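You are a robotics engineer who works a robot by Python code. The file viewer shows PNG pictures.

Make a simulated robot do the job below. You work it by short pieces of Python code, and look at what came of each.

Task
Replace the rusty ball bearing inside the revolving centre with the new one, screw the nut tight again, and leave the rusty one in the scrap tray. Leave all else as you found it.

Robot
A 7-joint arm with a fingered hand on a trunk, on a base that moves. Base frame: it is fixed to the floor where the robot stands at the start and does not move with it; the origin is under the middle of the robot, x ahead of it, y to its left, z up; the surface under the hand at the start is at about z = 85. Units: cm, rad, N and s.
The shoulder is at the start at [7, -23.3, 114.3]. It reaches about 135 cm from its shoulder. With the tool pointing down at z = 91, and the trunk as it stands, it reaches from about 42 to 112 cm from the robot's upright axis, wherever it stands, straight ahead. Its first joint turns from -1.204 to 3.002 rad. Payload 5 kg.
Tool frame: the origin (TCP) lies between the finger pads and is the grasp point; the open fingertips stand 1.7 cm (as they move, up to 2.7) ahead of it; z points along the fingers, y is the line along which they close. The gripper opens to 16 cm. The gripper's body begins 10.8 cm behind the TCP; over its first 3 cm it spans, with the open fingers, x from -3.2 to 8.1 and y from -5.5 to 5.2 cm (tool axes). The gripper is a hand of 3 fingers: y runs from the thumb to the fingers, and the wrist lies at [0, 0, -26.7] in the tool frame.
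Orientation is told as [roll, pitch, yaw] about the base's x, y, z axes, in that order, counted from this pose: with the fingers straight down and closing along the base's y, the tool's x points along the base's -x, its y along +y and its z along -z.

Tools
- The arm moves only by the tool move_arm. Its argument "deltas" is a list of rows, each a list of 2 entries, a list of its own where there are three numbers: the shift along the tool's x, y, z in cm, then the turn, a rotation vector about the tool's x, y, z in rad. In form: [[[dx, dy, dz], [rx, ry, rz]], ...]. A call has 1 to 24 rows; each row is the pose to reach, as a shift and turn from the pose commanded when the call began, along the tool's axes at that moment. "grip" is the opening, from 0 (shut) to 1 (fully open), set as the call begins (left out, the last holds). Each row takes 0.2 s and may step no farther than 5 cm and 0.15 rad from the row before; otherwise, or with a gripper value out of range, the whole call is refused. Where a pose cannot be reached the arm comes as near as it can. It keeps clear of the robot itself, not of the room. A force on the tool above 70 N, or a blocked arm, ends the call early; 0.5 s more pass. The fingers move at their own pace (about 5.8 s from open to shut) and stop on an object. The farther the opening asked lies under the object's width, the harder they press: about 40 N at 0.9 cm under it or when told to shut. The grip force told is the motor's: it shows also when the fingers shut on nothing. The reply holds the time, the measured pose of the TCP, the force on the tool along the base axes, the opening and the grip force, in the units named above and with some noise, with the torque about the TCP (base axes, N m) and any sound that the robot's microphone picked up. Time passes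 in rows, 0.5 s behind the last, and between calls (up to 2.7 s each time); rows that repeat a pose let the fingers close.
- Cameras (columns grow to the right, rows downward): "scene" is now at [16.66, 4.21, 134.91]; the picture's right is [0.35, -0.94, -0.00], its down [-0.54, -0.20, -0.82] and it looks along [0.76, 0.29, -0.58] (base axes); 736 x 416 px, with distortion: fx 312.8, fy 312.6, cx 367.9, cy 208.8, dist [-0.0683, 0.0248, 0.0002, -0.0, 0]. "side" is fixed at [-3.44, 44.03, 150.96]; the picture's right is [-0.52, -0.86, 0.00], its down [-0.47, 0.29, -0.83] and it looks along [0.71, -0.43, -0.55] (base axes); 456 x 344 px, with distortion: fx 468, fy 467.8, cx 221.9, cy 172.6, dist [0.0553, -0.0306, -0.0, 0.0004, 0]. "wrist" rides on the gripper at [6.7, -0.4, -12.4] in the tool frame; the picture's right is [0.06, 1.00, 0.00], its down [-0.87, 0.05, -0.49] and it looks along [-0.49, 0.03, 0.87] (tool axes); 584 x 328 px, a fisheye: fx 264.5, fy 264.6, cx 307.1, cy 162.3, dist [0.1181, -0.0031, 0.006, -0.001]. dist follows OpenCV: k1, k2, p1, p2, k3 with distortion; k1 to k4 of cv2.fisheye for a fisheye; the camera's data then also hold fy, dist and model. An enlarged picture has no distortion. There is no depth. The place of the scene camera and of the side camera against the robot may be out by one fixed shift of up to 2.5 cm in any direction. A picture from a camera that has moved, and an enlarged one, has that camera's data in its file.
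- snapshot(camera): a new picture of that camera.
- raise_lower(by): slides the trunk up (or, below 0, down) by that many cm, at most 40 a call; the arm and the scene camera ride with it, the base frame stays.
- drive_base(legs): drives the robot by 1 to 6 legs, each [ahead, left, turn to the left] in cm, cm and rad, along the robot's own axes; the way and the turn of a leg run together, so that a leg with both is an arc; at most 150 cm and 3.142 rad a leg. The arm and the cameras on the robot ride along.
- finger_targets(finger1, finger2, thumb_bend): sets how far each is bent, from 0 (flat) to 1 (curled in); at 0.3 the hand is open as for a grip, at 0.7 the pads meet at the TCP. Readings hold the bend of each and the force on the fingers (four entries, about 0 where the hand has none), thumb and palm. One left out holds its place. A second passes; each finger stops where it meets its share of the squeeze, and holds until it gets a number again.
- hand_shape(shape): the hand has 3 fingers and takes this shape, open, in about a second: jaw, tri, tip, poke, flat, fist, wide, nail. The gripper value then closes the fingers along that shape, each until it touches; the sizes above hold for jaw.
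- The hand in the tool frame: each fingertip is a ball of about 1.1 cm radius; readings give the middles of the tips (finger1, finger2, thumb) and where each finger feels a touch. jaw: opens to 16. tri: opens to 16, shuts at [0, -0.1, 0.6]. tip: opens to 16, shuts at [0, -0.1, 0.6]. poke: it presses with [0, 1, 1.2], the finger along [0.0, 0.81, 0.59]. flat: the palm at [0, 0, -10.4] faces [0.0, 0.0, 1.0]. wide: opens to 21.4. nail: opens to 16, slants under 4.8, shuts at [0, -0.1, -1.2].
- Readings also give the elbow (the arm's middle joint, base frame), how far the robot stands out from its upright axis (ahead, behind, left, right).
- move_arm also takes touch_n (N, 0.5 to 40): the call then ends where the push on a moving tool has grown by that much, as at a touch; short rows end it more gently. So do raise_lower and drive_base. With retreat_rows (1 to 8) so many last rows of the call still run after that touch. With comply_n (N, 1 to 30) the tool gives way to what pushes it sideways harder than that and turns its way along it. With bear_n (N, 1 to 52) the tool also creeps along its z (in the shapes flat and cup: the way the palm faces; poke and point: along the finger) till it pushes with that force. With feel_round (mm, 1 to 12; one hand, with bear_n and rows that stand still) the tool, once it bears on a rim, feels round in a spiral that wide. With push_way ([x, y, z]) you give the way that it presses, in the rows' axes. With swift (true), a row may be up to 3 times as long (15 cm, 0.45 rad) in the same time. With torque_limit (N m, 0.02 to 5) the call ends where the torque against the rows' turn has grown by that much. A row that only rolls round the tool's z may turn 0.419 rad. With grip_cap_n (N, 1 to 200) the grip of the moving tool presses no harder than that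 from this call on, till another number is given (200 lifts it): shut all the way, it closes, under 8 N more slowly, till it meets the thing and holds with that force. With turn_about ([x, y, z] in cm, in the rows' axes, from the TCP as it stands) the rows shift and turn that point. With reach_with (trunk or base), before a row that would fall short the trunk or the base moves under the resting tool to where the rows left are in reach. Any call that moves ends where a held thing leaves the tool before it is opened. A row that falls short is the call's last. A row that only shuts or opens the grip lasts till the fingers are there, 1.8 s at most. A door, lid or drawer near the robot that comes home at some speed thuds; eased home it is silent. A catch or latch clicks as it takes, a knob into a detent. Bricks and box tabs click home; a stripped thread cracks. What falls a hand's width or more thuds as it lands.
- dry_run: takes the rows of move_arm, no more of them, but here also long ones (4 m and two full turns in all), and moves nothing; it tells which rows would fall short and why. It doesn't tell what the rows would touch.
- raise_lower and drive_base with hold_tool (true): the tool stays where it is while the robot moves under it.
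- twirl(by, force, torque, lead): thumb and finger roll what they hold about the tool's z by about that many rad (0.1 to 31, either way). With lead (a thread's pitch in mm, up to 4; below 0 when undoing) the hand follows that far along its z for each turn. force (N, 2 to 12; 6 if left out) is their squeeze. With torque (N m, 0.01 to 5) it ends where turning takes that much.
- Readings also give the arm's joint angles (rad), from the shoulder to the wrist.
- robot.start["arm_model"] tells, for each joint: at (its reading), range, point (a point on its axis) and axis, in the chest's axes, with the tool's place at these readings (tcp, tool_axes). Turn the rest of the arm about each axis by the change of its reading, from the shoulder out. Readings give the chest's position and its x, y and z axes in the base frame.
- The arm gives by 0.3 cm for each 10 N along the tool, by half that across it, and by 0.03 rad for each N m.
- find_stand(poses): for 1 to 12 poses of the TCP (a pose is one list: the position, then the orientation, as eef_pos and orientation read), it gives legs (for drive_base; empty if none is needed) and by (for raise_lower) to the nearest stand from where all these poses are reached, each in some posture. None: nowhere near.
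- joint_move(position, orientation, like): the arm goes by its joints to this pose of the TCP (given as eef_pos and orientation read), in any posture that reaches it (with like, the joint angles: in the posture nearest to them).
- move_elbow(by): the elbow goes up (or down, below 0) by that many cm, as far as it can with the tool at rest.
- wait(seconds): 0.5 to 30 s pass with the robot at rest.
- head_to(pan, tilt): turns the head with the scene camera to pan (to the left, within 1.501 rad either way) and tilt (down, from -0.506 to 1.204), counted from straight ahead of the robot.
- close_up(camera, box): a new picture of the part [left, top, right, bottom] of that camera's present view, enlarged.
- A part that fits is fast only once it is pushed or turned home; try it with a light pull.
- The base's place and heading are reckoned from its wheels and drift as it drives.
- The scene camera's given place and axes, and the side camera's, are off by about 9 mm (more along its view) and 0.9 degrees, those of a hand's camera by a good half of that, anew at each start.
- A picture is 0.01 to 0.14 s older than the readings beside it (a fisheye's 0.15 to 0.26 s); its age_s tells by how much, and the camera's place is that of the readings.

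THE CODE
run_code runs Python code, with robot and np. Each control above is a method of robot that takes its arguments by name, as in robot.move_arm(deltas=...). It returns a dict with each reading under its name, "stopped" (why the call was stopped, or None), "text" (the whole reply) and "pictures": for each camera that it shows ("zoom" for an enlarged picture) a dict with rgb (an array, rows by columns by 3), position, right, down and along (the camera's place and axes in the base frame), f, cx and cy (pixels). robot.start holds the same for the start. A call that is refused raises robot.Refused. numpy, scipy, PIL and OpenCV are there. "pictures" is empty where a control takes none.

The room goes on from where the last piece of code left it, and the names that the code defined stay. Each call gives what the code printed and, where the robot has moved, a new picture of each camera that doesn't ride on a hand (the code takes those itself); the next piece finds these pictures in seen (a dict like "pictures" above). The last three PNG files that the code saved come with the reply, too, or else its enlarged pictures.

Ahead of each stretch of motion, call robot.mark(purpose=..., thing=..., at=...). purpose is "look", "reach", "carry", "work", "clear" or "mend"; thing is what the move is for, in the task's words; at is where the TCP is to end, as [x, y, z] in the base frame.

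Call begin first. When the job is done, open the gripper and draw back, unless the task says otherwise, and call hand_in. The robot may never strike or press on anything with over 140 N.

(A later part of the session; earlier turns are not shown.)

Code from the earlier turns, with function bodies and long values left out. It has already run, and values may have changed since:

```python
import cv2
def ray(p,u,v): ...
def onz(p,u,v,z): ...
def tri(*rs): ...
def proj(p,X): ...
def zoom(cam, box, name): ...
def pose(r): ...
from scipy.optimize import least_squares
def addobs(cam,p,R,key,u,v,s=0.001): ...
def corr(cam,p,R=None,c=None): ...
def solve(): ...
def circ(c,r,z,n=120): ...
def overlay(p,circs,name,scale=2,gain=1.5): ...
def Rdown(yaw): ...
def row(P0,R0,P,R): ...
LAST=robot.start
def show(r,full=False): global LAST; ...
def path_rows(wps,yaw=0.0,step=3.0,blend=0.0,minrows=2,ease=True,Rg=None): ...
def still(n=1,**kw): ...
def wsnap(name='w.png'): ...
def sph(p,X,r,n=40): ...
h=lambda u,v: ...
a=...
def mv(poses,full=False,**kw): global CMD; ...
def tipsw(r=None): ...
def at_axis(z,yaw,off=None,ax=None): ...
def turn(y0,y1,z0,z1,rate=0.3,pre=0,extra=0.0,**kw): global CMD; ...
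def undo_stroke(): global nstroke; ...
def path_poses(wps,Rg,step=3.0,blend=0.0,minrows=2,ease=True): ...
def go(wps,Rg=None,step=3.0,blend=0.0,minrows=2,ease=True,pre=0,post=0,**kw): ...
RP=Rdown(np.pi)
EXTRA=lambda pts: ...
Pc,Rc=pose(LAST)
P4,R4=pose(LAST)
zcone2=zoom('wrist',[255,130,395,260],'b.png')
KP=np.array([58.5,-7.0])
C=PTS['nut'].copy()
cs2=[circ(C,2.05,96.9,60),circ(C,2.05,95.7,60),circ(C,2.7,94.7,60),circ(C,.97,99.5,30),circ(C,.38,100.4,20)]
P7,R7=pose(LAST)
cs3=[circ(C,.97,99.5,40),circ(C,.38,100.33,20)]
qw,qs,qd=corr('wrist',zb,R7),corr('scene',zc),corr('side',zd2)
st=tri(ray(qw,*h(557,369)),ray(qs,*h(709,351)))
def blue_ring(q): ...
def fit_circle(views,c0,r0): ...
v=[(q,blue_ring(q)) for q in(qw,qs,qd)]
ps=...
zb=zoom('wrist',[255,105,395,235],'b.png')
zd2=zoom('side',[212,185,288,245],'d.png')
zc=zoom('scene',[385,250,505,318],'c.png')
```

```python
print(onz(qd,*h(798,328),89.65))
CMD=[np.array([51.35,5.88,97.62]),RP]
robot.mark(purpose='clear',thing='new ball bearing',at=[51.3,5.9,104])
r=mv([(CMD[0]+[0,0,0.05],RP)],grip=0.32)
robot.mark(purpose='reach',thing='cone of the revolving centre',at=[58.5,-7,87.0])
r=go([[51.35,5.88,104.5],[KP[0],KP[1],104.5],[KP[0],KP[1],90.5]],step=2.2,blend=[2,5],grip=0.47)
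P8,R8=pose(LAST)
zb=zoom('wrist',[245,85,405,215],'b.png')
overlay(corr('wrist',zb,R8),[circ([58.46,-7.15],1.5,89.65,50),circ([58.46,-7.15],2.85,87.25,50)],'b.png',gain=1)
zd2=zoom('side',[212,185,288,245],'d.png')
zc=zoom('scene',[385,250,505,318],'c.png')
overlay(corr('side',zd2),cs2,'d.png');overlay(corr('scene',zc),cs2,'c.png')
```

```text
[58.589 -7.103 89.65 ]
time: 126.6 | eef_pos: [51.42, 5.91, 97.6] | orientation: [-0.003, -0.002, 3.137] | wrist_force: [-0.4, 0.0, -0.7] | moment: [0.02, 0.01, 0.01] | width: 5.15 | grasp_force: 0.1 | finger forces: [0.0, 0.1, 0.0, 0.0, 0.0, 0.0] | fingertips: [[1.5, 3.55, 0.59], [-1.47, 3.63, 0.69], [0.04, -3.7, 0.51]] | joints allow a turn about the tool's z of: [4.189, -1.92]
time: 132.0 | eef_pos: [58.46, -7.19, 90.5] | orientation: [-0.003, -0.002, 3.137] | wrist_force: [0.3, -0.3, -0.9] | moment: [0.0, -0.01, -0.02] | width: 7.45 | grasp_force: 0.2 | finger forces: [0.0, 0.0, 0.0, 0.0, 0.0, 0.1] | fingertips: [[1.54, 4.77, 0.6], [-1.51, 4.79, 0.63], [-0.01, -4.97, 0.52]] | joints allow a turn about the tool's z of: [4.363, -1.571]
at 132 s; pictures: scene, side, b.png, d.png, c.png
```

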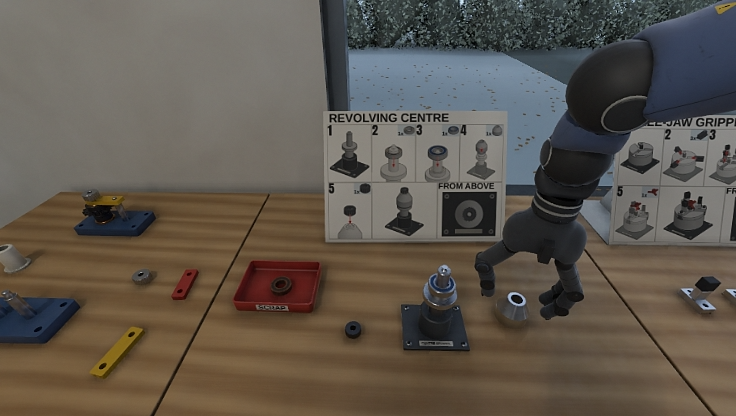

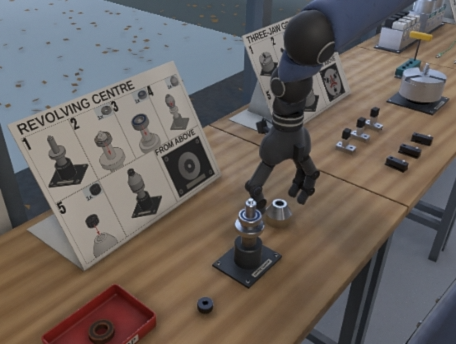

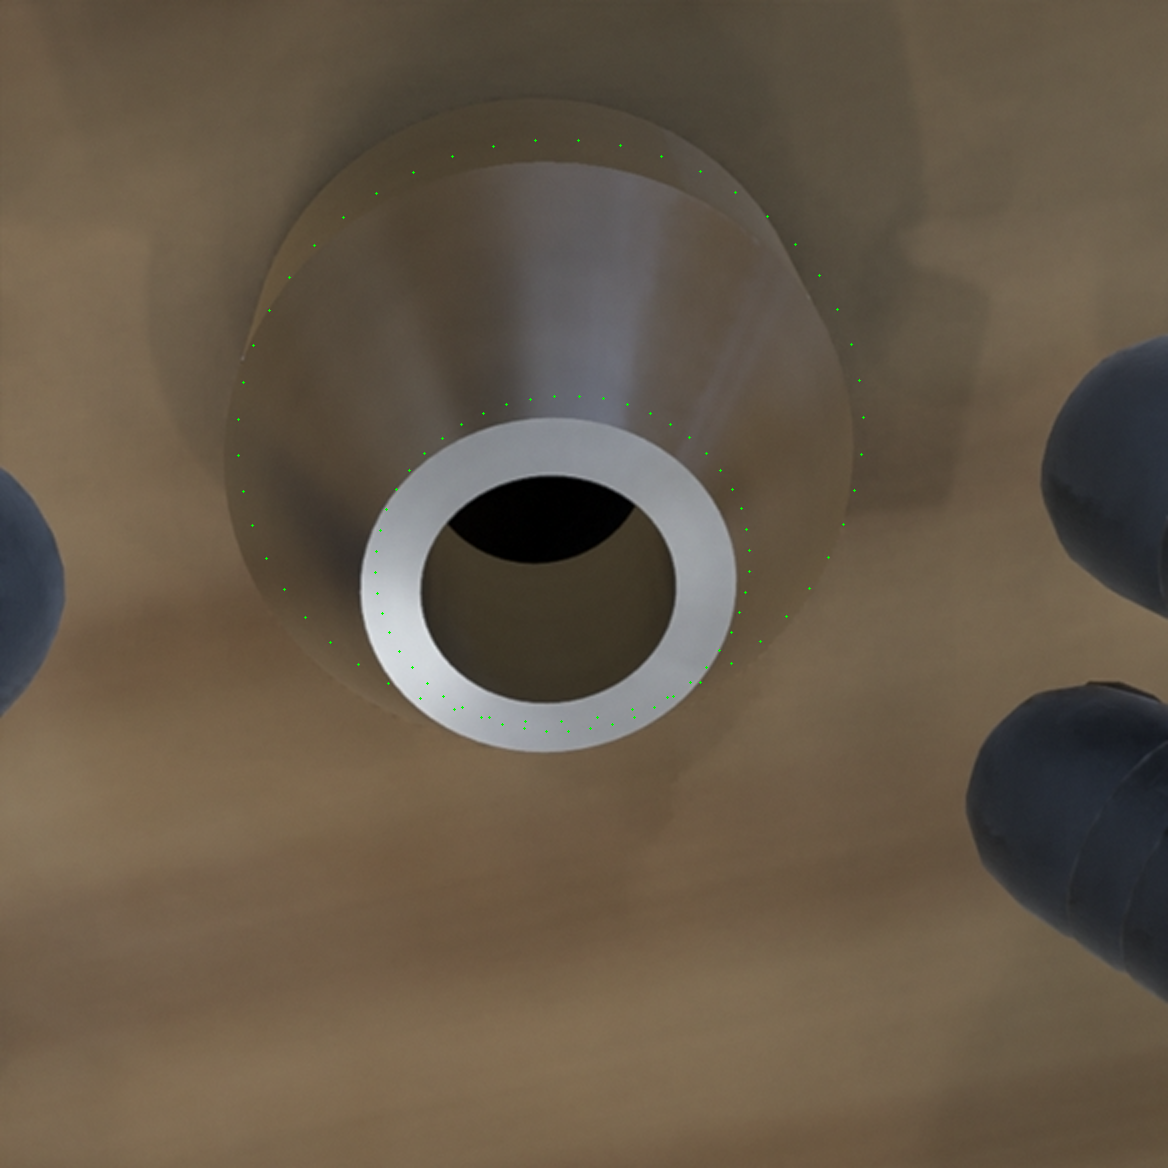

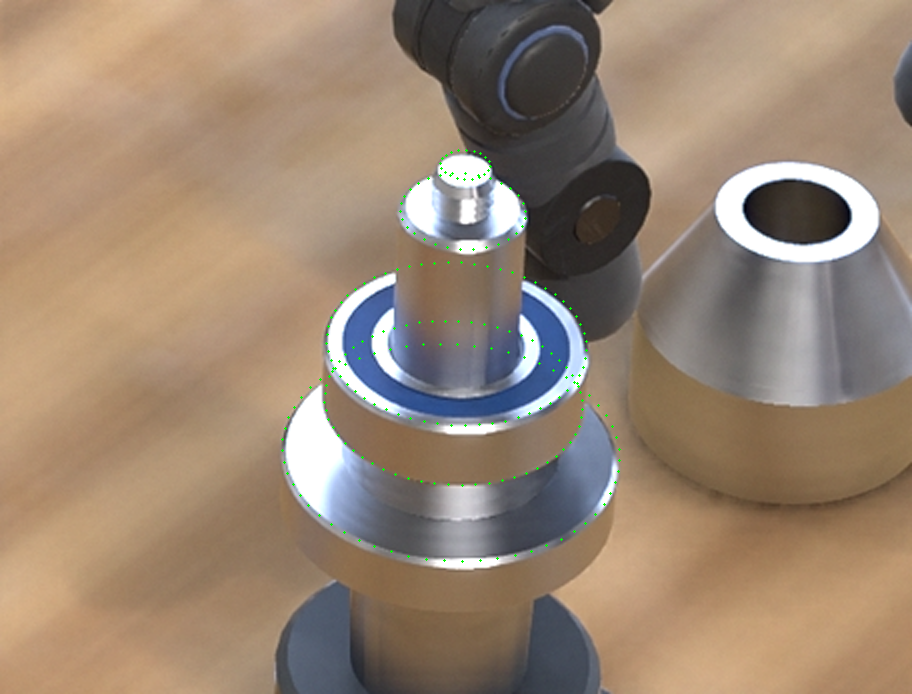

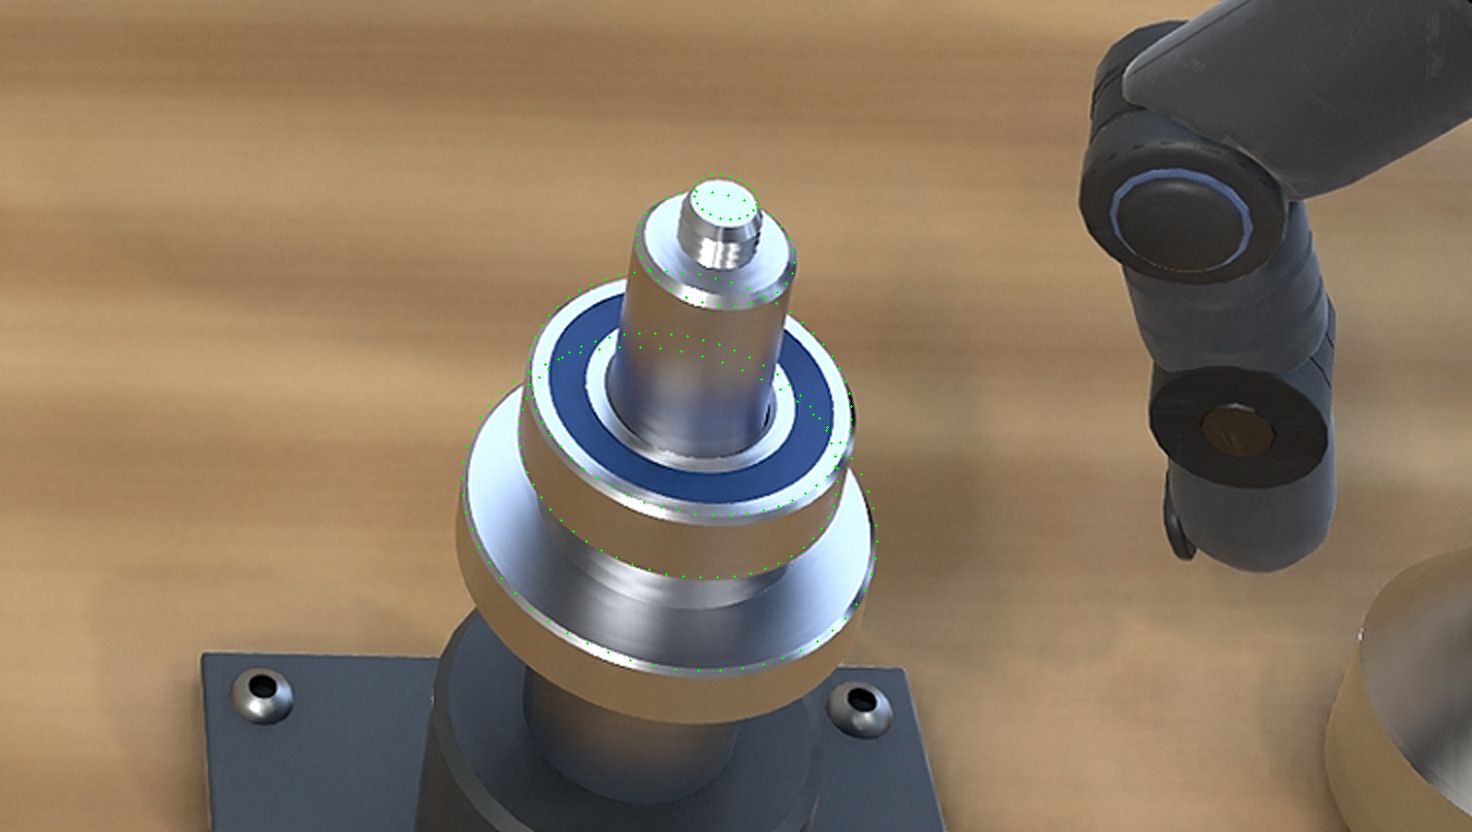

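```python
r=go([[58.36,-6.82,87.08]],step=1.2)
r=mv([tuple(CMD)]*2,grip=0.0,grip_cap_n=25)
if 4.5<r['width']<5.1 and r['grasp_force']>18:
    robot.mark(purpose='carry',thing='cone of the revolving centre',at=[51.25,5.95,97.0])
    r=go([[58.36,-6.82,104.8],[51.27,5.93,104.8],[51.27,5.93,100.3]],step=2.0,blend=[4,1.8])
P9,R9=pose(LAST)
zb=zoom('wrist',[255,130,395,260],'b0.png')
zd2=zoom('side',[212,175,288,235],'d0.png')
zc=zoom('scene',[392,240,502,302],'c0.png')
ztop=P9[2]-87.05+89.65
cs4=[circ(C,1.5,ztop,50),circ(C,2.85,ztop-2.4,70),circ(C,2.7,94.7,60)]
overlay(corr('wrist',zb,R9),cs4+cs3,'b.png',gain=1);overlay(corr('side',zd2),cs4,'d.png',gain=1);overlay(corr('scene',zc),cs4,'c.png',gain=1)
```

```text
time: 133.0 | eef_pos: [58.23, -6.8, 87.33] | orientation: [-0.001, -0.002, 3.137] | wrist_force: [0.0, -0.4, 0.7] | moment: [0.05, 0.03, 0.0] | width: 7.45 | grasp_force: 0.0 | finger forces: [0.0, 0.0, 0.0, 0.0, 0.0, 0.1] | fingertips: [[1.54, 4.77, 0.6], [-1.51, 4.79, 0.63], [-0.01, -4.97, 0.52]] | joints allow a turn about the tool's z of: [4.363, -1.571]
time: 134.8 | eef_pos: [58.21, -6.8, 87.29] | orientation: [-0.003, -0.001, 3.137] | wrist_force: [0.3, 0.5, 0.5] | mean force: [0.06, -0.2, 0.06] | moment: [-0.02, 0.0, 0.01] | width: 4.9 | grasp_force: 24.8 | finger forces: [12.1, 10.0, 0.1, 0.1, 22.8, 0.0] | fingertips: [[1.47, 3.58, 0.59], [-1.55, 3.44, 0.51], [0.0, -3.42, 0.42]] | touch: [[1.36, 2.79, 0.62], [-1.09, 2.79, 0.58], [0.09, -2.62, 0.41]] | joints allow a turn about the tool's z of: [4.363, -1.571]
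time: 139.8 | eef_pos: [51.24, 5.86, 100.24] | orientation: [-0.003, -0.002, 3.137] | wrist_force: [0.0, -0.3, -4.5] | moment: [-0.03, 0.01, 0.01] | width: 4.9 | grasp_force: 24.8 | finger forces: [12.1, 10.2, 0.1, 0.0, 22.3, 0.0] | fingertips: [[1.47, 3.58, 0.59], [-1.55, 3.44, 0.51], [0.0, -3.42, 0.42]] | touch: [[1.21, 2.85, 0.63], [-1.07, 2.84, 0.67], [0.08, -2.59, 0.4]] | joints allow a turn about the tool's z of: [4.189, -1.92]
at 140 s; pictures: scene, side, b.png, d.png, c.png
```

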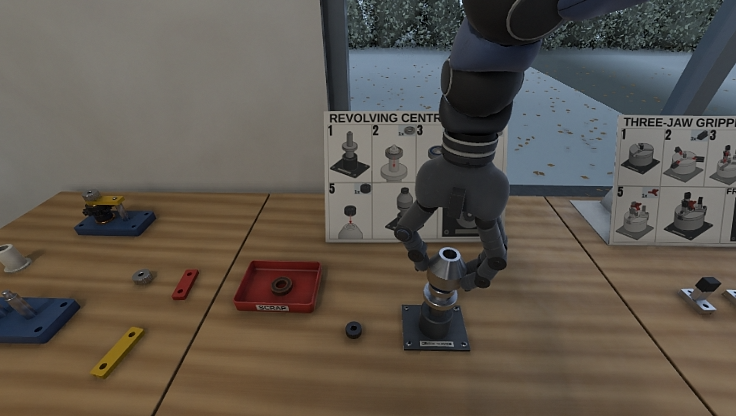

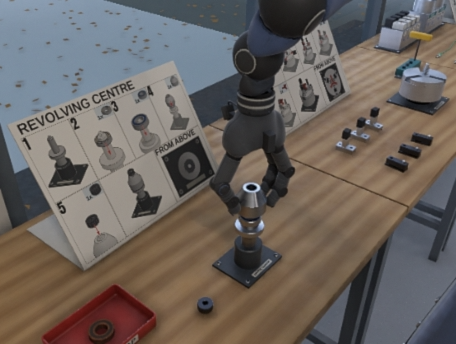

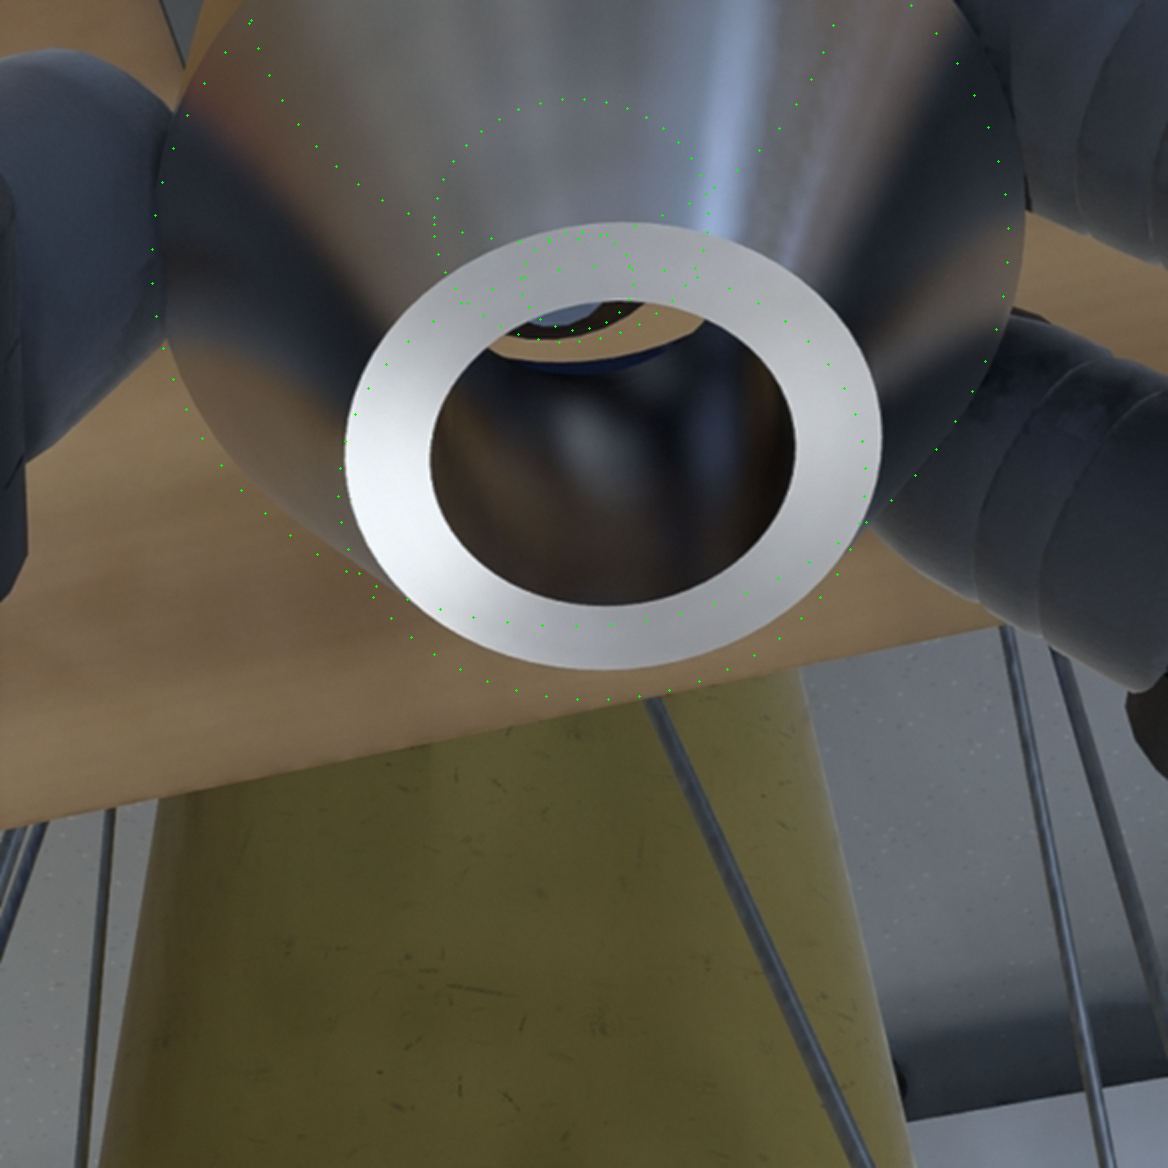

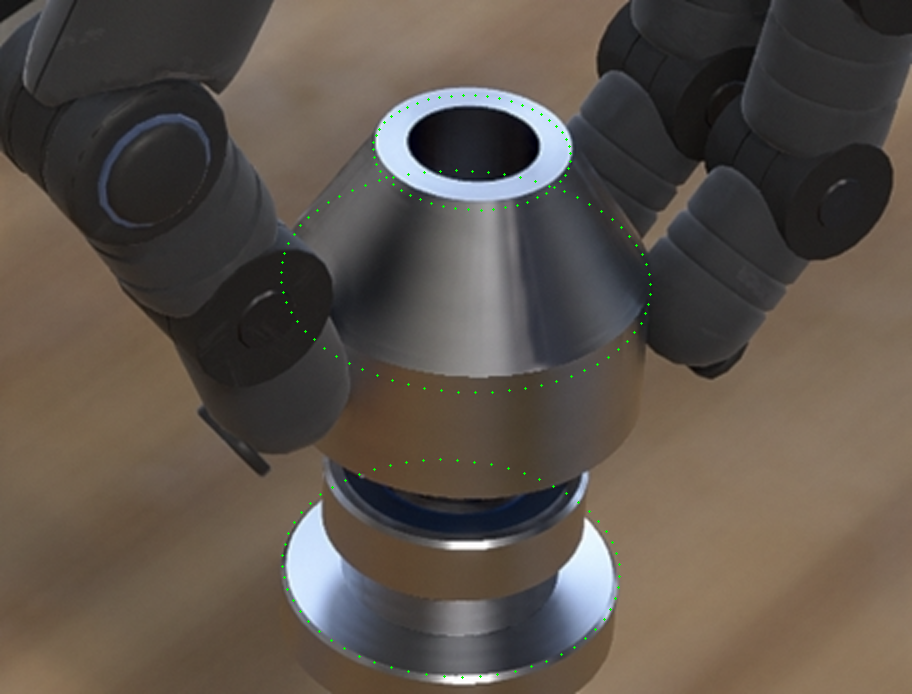

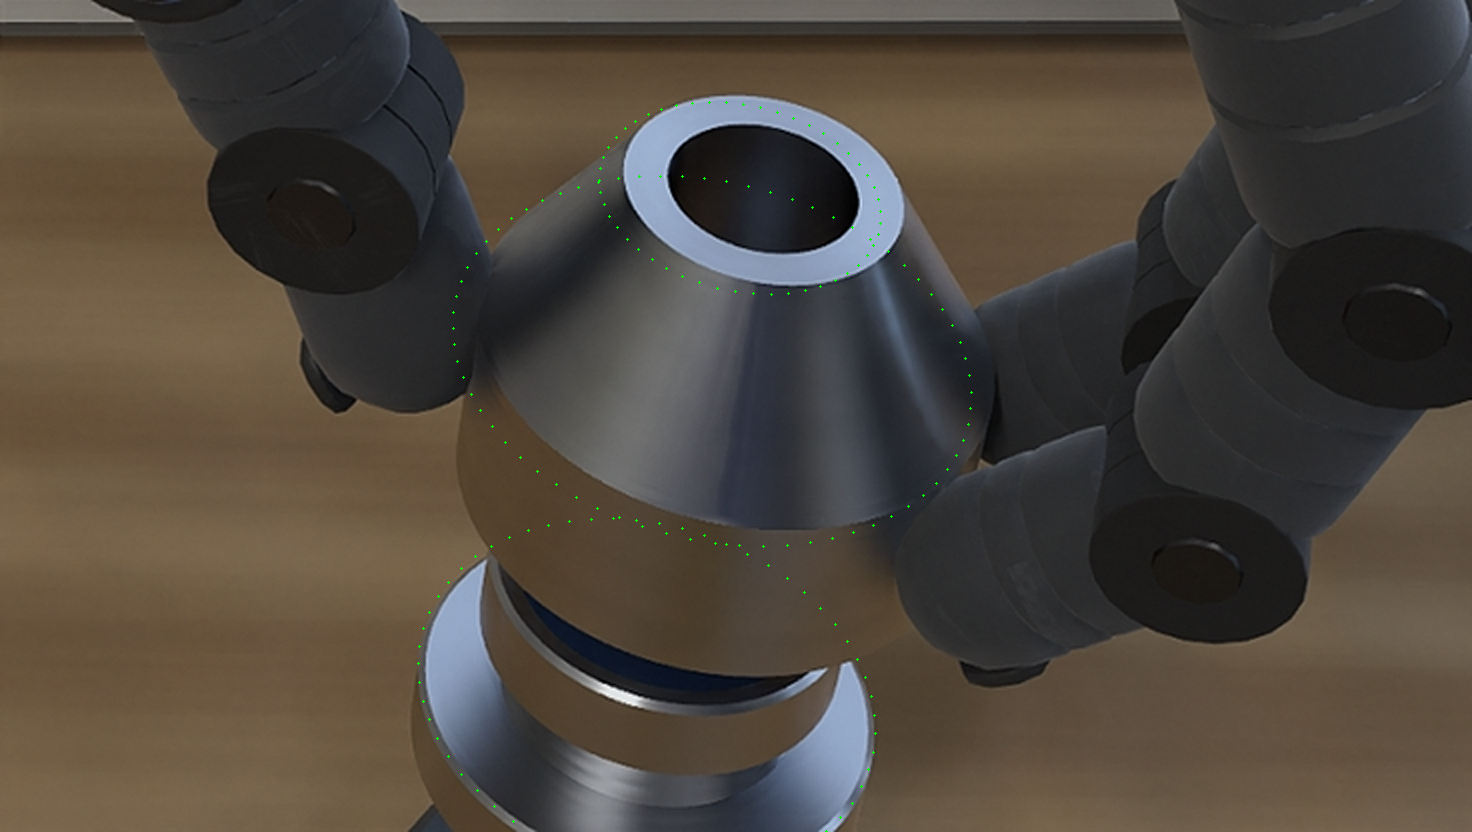

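```python
qw,qs,qd=corr('wrist',zb,R9),corr('scene',zc),corr('side',zd2)
def bright_ring(q,seed,tol=22):
    g=cv2.GaussianBlur(cv2.cvtColor(q['rgb'],cv2.COLOR_RGB2GRAY),(3,3),0);u,v=map(int,seed)
    m=(g>g[v,u]*0.62).astype(np.uint8)
    cn,hi=cv2.findContours(m,cv2.RETR_CCOMP,cv2.CHAIN_APPROX_NONE)
    inner=[c[:,0].astype(float) for c,h_ in zip(cn,hi[0]) if h_[3]>=0 and len(c)>80]
    return min(inner,key=lambda c:np.linalg.norm(c-seed,axis=1).min())
v=[(qw,bright_ring(qw,h(410,450))),(qs,bright_ring(qs,h(655,180))),(qd,bright_ring(qd,h(398,143)))]
print([(len(a[1]),a[1].mean(0)*2) for a in v])
for vv in (v[:2],v[1:],v): print(fit_circle(vv,[51.2,5.8,102.7],1.0))
print(tri(ray(qs,*h(764,188)),ray(qd,*h(474,143))))
q0=corr('wrist',zcone2,R4);c0=bright_ring(q0,(195,255))
def fit_z(q,pts,z):
    X=np.array([onz(q,*p,z) for p in pts[::3]])[:,:2]
    s=least_squares(lambda x:np.linalg.norm(X-x[:2],axis=1)-x[2],np.r_[X.mean(0),1]);return s.x
a=fit_z(q0,c0,P4[2]+2.9);print('before, in hand',a[:2]-P4[:2],a[2],Pc)
for dz in (2.36,2.5): a=fit_z(qw,v[0][1],P9[2]+dz);print('now',a[:2]-P9[:2],a[2],P9)
```

```text
[(482, array([612.68 , 452.867])), (232, array([762.853, 188.103])), (156, array([472.949, 142.974]))]
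(array([ 51.442,   5.725, 102.806,   0.008,  -0.   ,   1.049]), np.float64(0.06184075865471759))
(array([ 51.516,   5.566, 102.746,  -0.007,  -0.002,   1.033]), np.float64(0.013387237841898993))
(array([ 51.445,   5.704, 102.816,   0.007,  -0.007,   1.05 ]), np.float64(0.05823510560311725))
(array([ 51.506,   5.551, 102.75 ]), [np.float64(0.0077563260287486745), np.float64(0.007756326028760573)])
Traceback (most recent call last):
  File "code35", line 12, in <module>
    q0=corr('wrist',zcone2,R4);c0=bright_ring(q0,(195,255))
                                  ~~~~~~~~~~~^^^^^^^^^^^^^^
  File "code35", line 7, in bright_ring
    return min(inner,key=lambda c:np.linalg.norm(c-seed,axis=1).min())
ValueError: min() iterable argument is empty
at 140 s; pictures: none, as the robot has not moved
```

```python
r=go([[51.05,6.13,100.0]],minrows=2)
def cone_check():
    global zb,zd2,zc,qs,qd,qw
    P9,R9=pose(LAST)
    zb=zoom('wrist',[255,130,395,260],'b0.png');zd2=zoom('side',[212,175,288,235],'d0.png');zc=zoom('scene',[392,240,502,302],'c0.png')
    qw,qs,qd=corr('wrist',zb,R9),corr('scene',zc),corr('side',zd2)
    ztop=P9[2]+2.52
    cs4=[circ(C,1.5,ztop,50),circ(C,2.85,ztop-2.35,70),circ(C,2.7,94.7,60)]
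    overlay(qw,cs4+cs3,'b.png',gain=1);overlay(qd,cs4,'d.png',gain=1);overlay(qs,cs4,'c.png',gain=1)
    v=[(q,bright_ring(q,proj(q,np.r_[C[:2],ztop]-1.25*q['right'])[0])) for q in(qs,qd)]
    print(fit_circle(v,[51.2,5.8,ztop],1.0))
cone_check()
```

```text
time: 141.3 | eef_pos: [50.97, 6.2, 99.98] | orientation: [-0.003, -0.002, 3.137] | wrist_force: [-0.2, 0.2, -4.0] | moment: [0.02, 0.01, -0.01] | width: 4.9 | grasp_force: 24.8 | finger forces: [12.1, 10.1, 0.0, 0.0, 22.3, 0.0] | fingertips: [[1.47, 3.58, 0.59], [-1.55, 3.44, 0.51], [0.0, -3.42, 0.42]] | touch: [[1.34, 2.76, 0.63], [-1.05, 2.82, 0.6], [0.1, -2.65, 0.41]] | joints allow a turn about the tool's z of: [4.189, -1.92]
(array([ 51.214,   5.89 , 102.537,  -0.011,  -0.002,   1.033]), np.float64(0.012340249431016624))
at 141 s; pictures: scene, side, b.png, d.png, c.png
```

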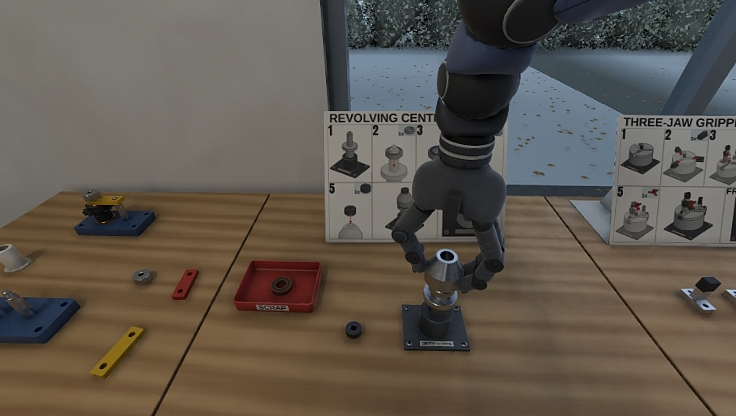

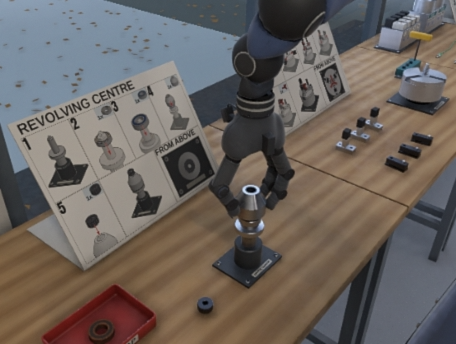

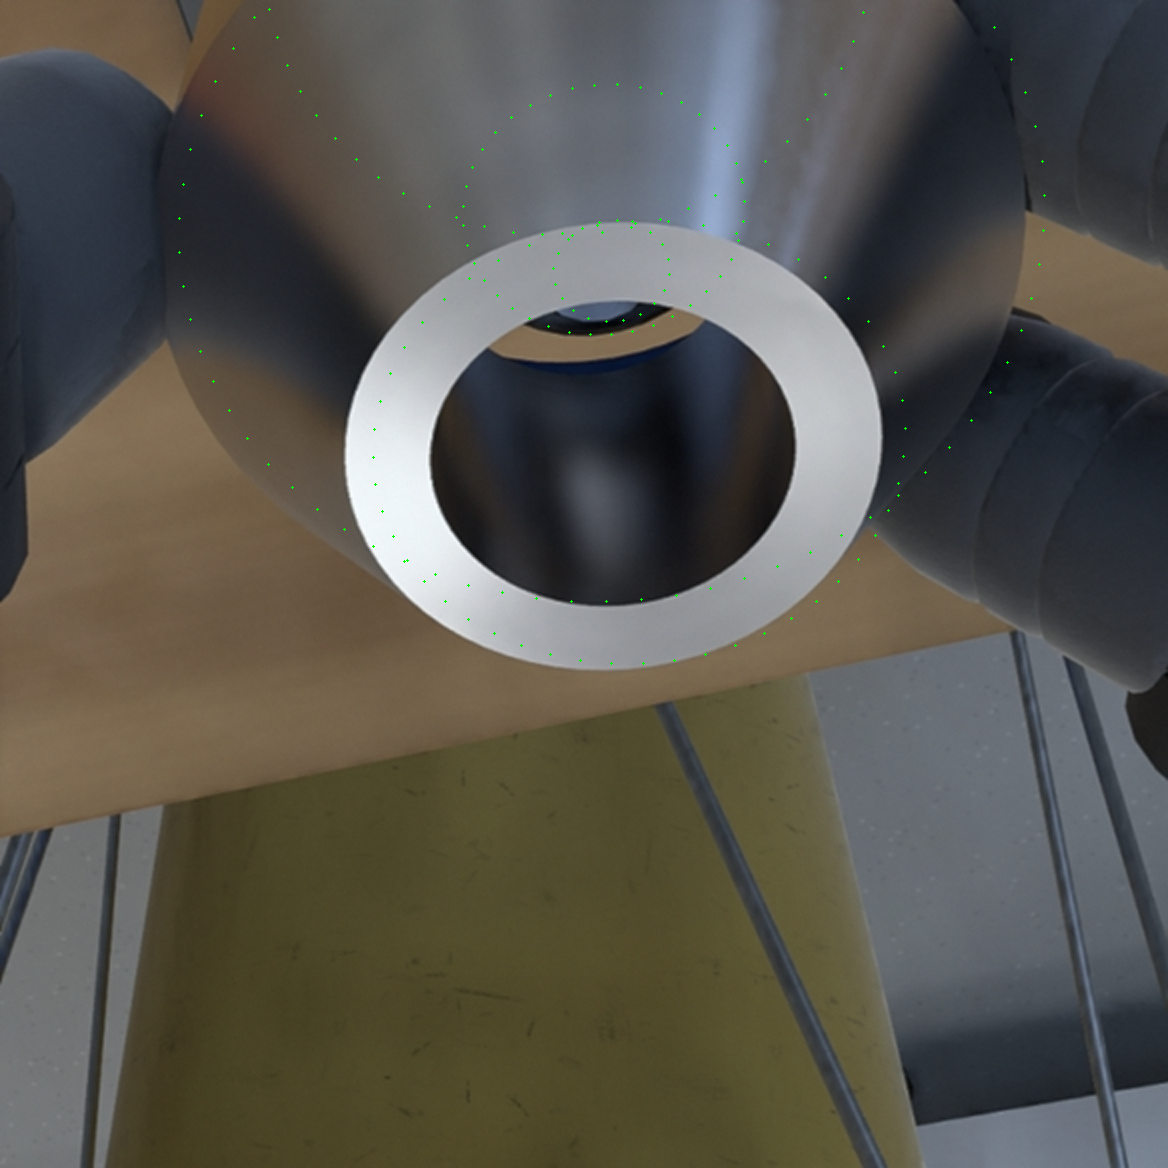

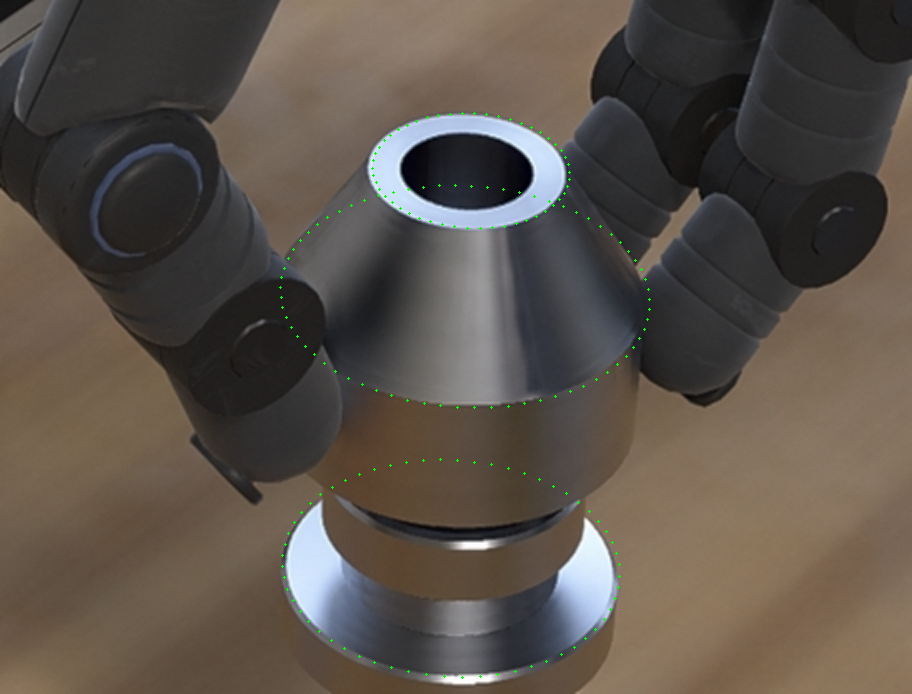

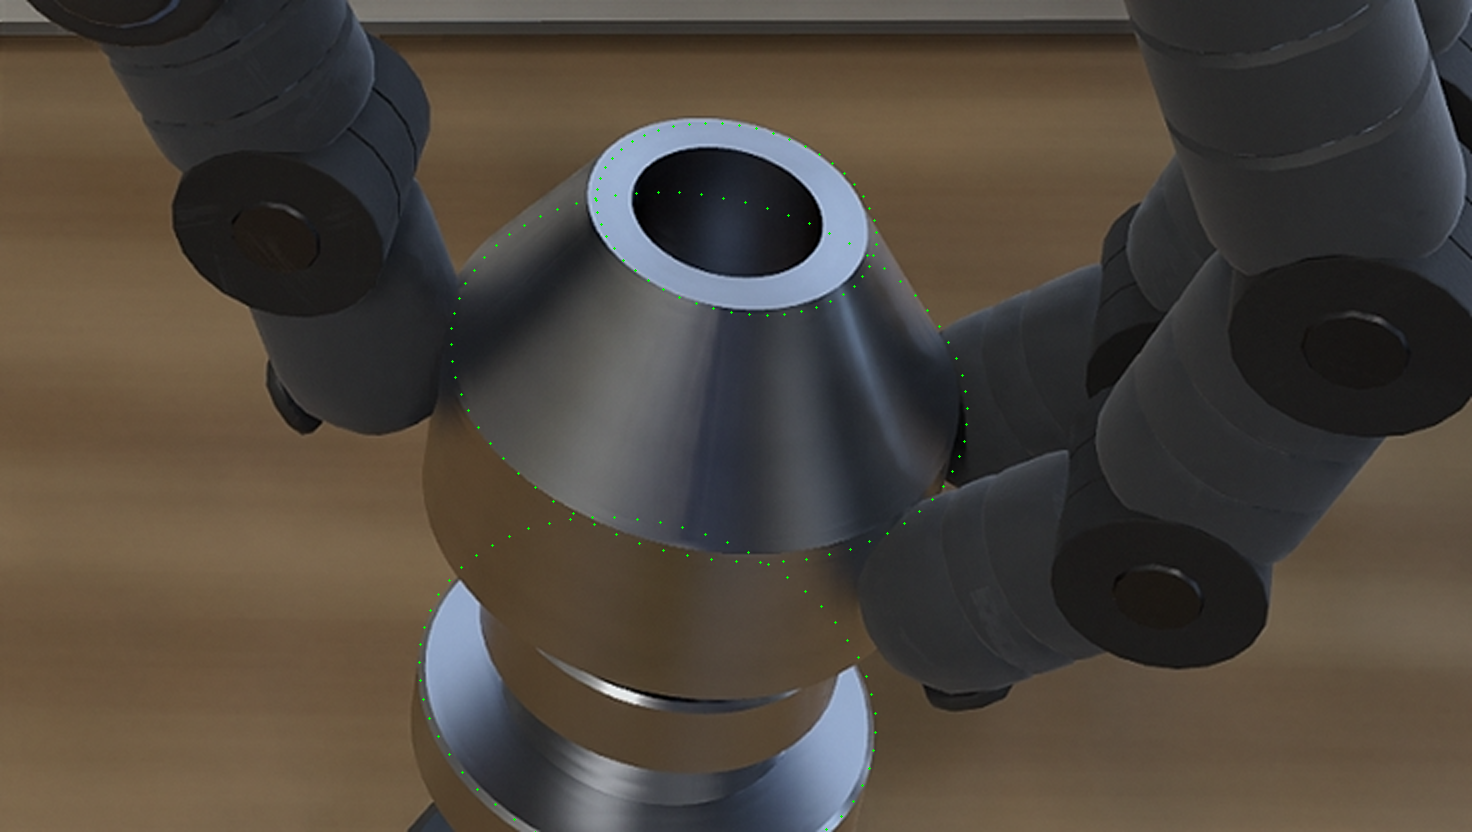

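```python
ps=[([51.06,6.03,z],RP) for z in (99.85,99.7,99.5,99.3,99.1,98.8,98.4,98.0,97.6,97.35,97.15,96.95,96.8,96.65,96.5)]
r=mv(ps,touch_n=9)
P9,R9=pose(LAST)
zb=zoom('wrist',[255,130,395,260],'b.png')
zd2=zoom('side',[212,185,288,245],'d.png')
zc=zoom('scene',[385,250,505,318],'c.png')
```

```text
time: 145.0 | eef_pos: [50.96, 6.11, 96.95] | orientation: [-0.001, -0.001, 3.137] | wrist_force: [1.7, 0.4, -2.4] | moment: [-0.06, -0.02, 0.01] | width: 4.91 | grasp_force: 24.8 | finger forces: [12.8, 10.7, 0.1, 0.1, 23.3, 0.1] | fingertips: [[1.47, 3.58, 0.59], [-1.46, 3.41, 0.6], [0.0, -3.42, 0.42]] | touch: [[1.29, 2.8, 0.56], [-1.17, 2.82, 0.67], [0.03, -2.6, 0.46]] | joints allow a turn about the tool's z of: [4.189, -1.92] | stopped in row 15: the force on the tool changed by as much as was asked; the commanded pose now lies on the row's line, as far along as the tool got
at 145 s; pictures: scene, side, b.png, d.png, c.png
```

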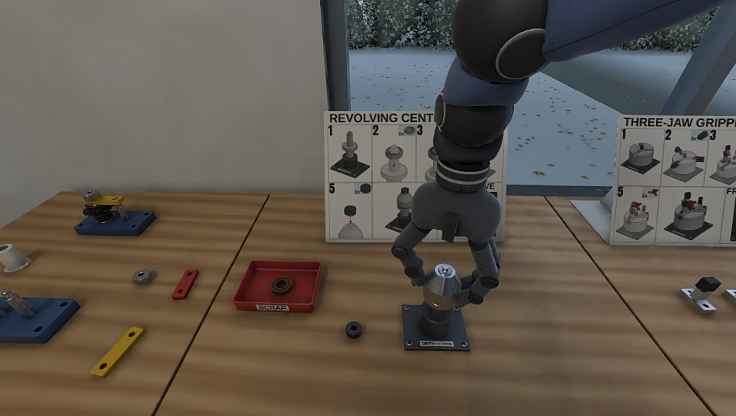

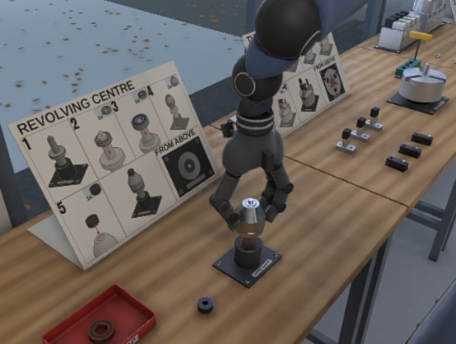

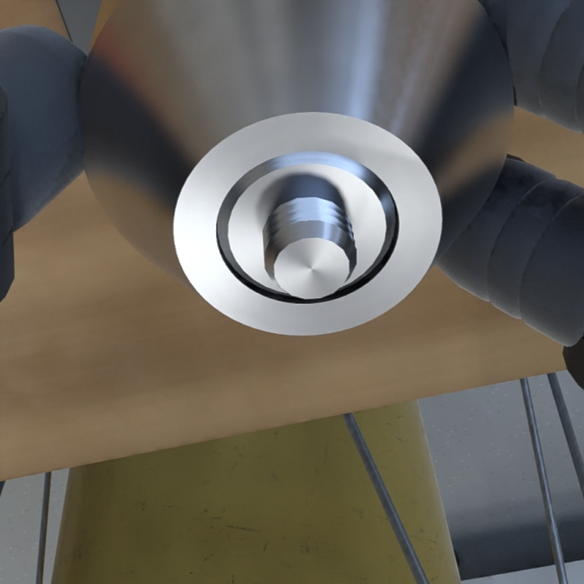

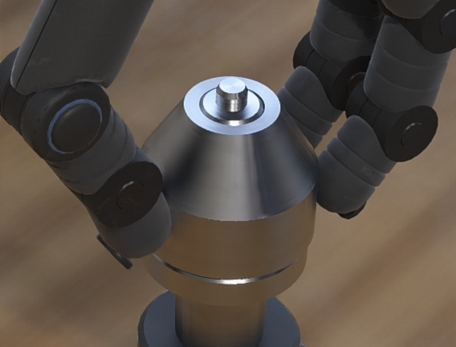

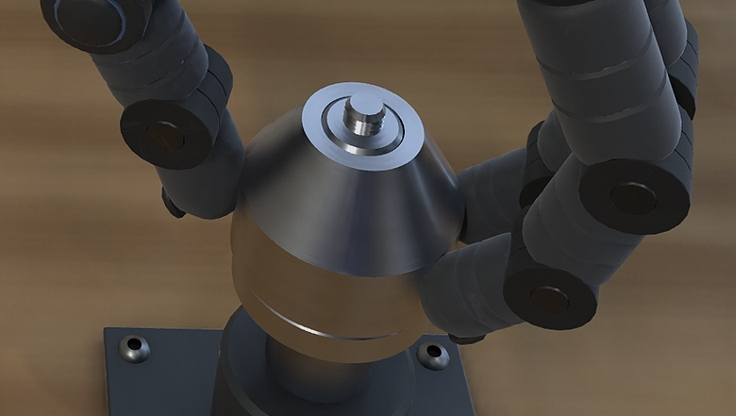

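```python
CMD=[np.array([51.06,6.03,96.95]),RP]
robot.mark(purpose='clear',thing='cone of the revolving centre',at=[51.1,6.0,103.5])
r=go([[51.06,6.03,101.5]],step=2.0,pre=1,grip=0.40,ease=False)
robot.mark(purpose='reach',thing='nut',at=[45.45,18.8,86.8])
r=go([[51.06,6.03,104.3],[45.47,18.75,104.3],[45.47,18.75,88.7]],step=2.2,blend=[1.4,5],grip=0.24)
P6,R6=pose(LAST)
zb=zoom('wrist',[265,95,385,190],'b.png')
q=corr('wrist',zb,R6);overlay(q,[circ([45.45,18.6],1.38,86.5,50),circ([45.45,18.6],.55,86.5,30)],'b.png')
zd2=zoom('side',[212,185,288,245],'d.png')
zc=zoom('scene',[385,250,505,318],'c.png')
```

```text
time: 147.1 | eef_pos: [50.93, 6.13, 101.53] | orientation: [-0.003, -0.001, 3.137] | wrist_force: [-0.7, 0.0, -0.4] | moment: [-0.01, 0.01, 0.01] | width: 6.41 | grasp_force: 0.0 | finger forces: [0.0, 0.1, 0.0, 0.0, 0.2, 0.0] | fingertips: [[1.48, 4.22, 0.54], [-1.42, 4.26, 0.58], [-0.03, -4.46, 0.39]] | joints allow a turn about the tool's z of: [4.189, -1.92]
time: 151.0 | eef_pos: [45.38, 18.64, 88.78] | orientation: [-0.003, -0.002, 3.137] | wrist_force: [0.3, -0.7, -0.4] | moment: [0.04, -0.05, 0.04] | width: 3.92 | grasp_force: 0.1 | finger forces: [0.0, 0.0, 0.0, 0.1, 0.1, 0.0] | fingertips: [[1.49, 3.04, 0.63], [-1.47, 3.07, 0.65], [-0.01, -3.05, 0.42]] | joints allow a turn about the tool's z of: [4.014, -2.094]
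at 151 s; pictures: scene, side, b.png, d.png, c.png
```

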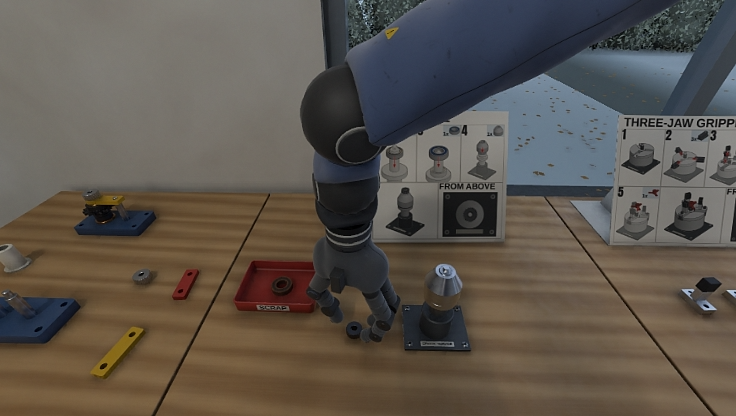

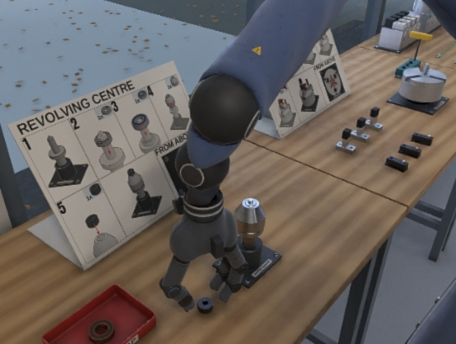

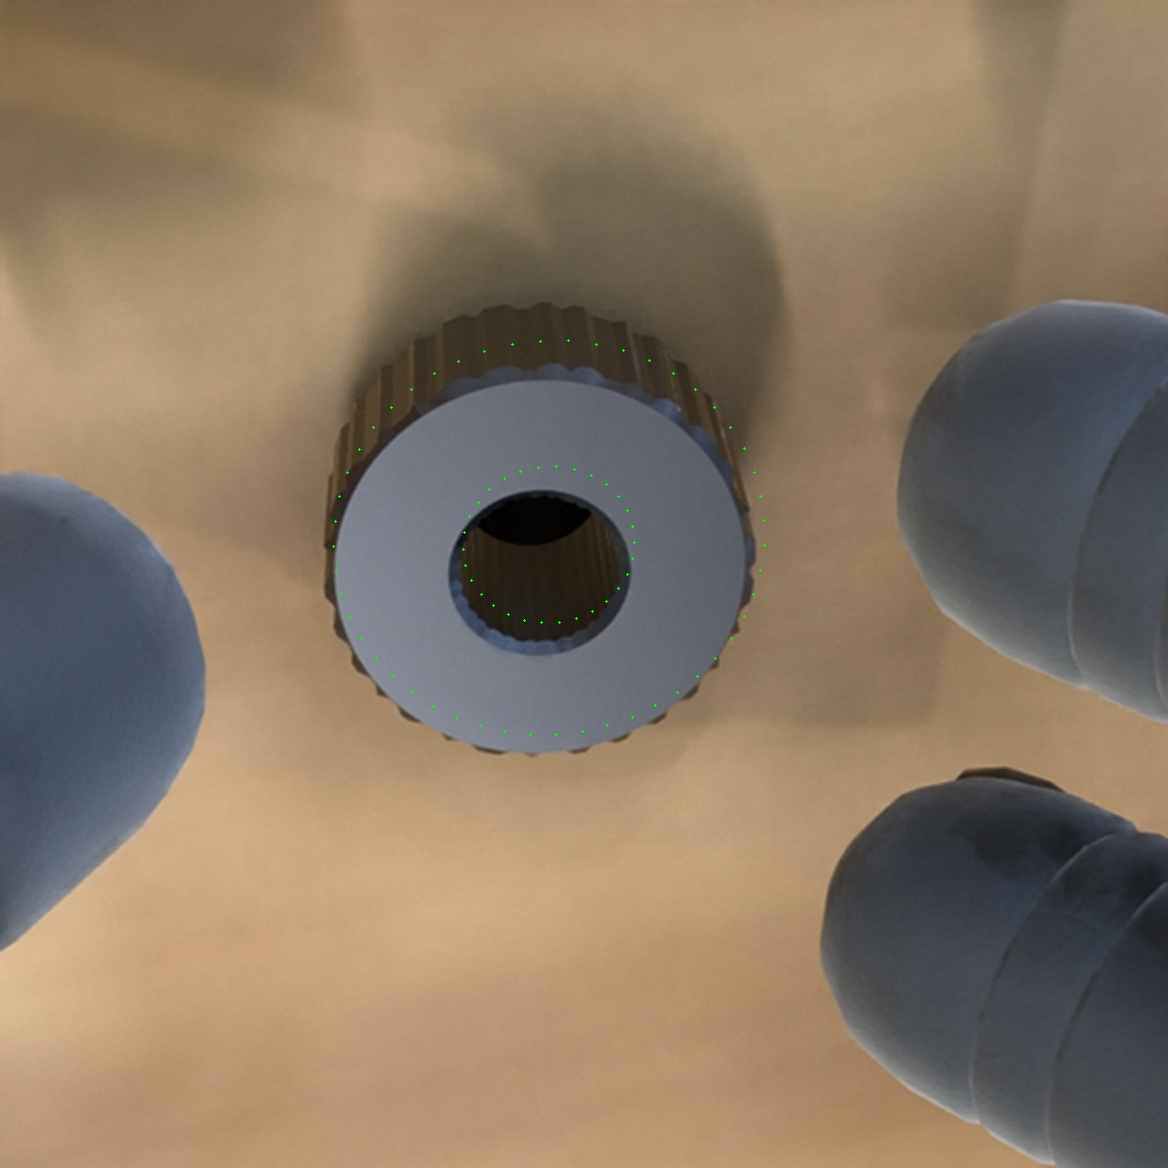

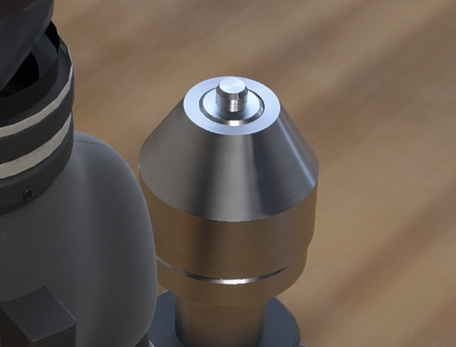

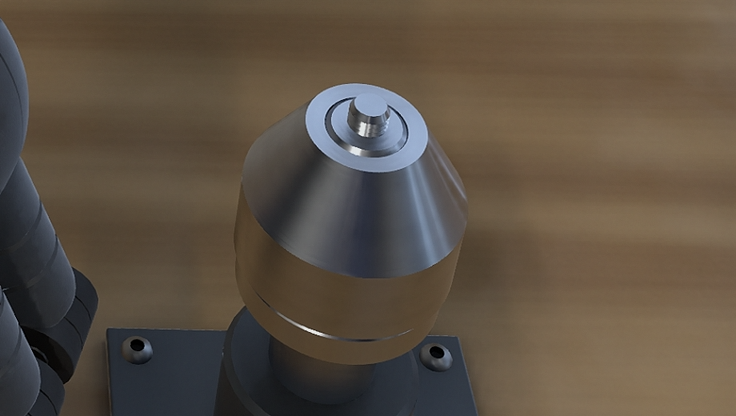

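```python
print(onz(q,*h(540,574),86.52))
r=go([[45.36,18.88,88.0],[45.36,18.88,86.5]],step=0.22,ease=False,touch_n=3.0)
CMD=[np.array([45.36,18.88,r['eef_pos'][2]]),RP]
r=mv([tuple(CMD)]*3,grip=0.0,grip_cap_n=16,bear_n=3)
zg=r['eef_pos'][2]
zb0=zoom('wrist',[265,105,385,190],'b0.png')
if 1.4<r['width']<2.3 and r['grasp_force']>8:
    robot.mark(purpose='carry',thing='nut',at=[51.2,6.0,102.2])
    CMD=[np.array([45.36,18.88,zg-0.08]),RP]
    r=go([[45.36,18.88,89.5]],step=0.8)
zb=zoom('wrist',[265,105,385,190],'b.png')
zd2=zoom('side',[167,264,243,324],'d.png')
```

```text
[45.252 18.639 86.52 ]
time: 153.8 | eef_pos: [45.25, 18.82, 86.98] | orientation: [-0.003, -0.001, 3.137] | wrist_force: [-0.2, 0.2, -0.4] | moment: [-0.04, -0.01, 0.02] | width: 3.93 | grasp_force: 0.0 | finger forces: [0.5, 0.1, 0.0, 0.1, 0.2, 0.0] | fingertips: [[1.49, 3.04, 0.63], [-1.47, 3.07, 0.65], [-0.01, -3.05, 0.42]] | touch: [[1.78, 2.95, 1.81], -, -] | joints allow a turn about the tool's z of: [4.014, -2.094] | stopped in row 11: the force on the tool changed by as much as was asked; the commanded pose now lies on the row's line, as far along as the tool got
time: 155.8 | eef_pos: [45.24, 18.97, 86.89] | orientation: [-0.003, -0.001, 3.137] | wrist_force: [-0.3, 0.3, 1.9] | mean force: [-0.06, -0.24, 2.2] | moment: [-0.05, -0.05, 0.0] | width: 1.81 | grasp_force: 16.0 | finger forces: [7.6, 7.3, 0.1, 0.0, 14.6, 0.0] | fingertips: [[1.47, 2.1, 0.56], [-1.57, 2.08, 0.52], [0.05, -1.96, 0.43]] | touch: [[1.1, 1.46, 0.71], [-0.99, 1.34, 0.54], [-0.06, -1.02, 0.5]] | joints allow a turn about the tool's z of: [4.014, -2.094]
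time: 157.3 | eef_pos: [45.12, 18.86, 89.48] | orientation: [-0.003, -0.002, 3.137] | wrist_force: [-0.4, 0.7, -0.2] | moment: [0.02, 0.03, 0.05] | width: 1.81 | grasp_force: 15.4 | finger forces: [6.8, 7.4, 0.1, 0.0, 13.9, 0.0] | fingertips: [[1.47, 2.1, 0.56], [-1.57, 2.08, 0.52], [0.05, -1.96, 0.43]] | touch: [[0.93, 1.47, 0.59], [-1.0, 1.3, 0.55], [-0.12, -0.87, 0.54]] | joints allow a turn about the tool's z of: [4.014, -2.094]
at 157 s; pictures: scene, side, b0.png, b.png, d.png
```

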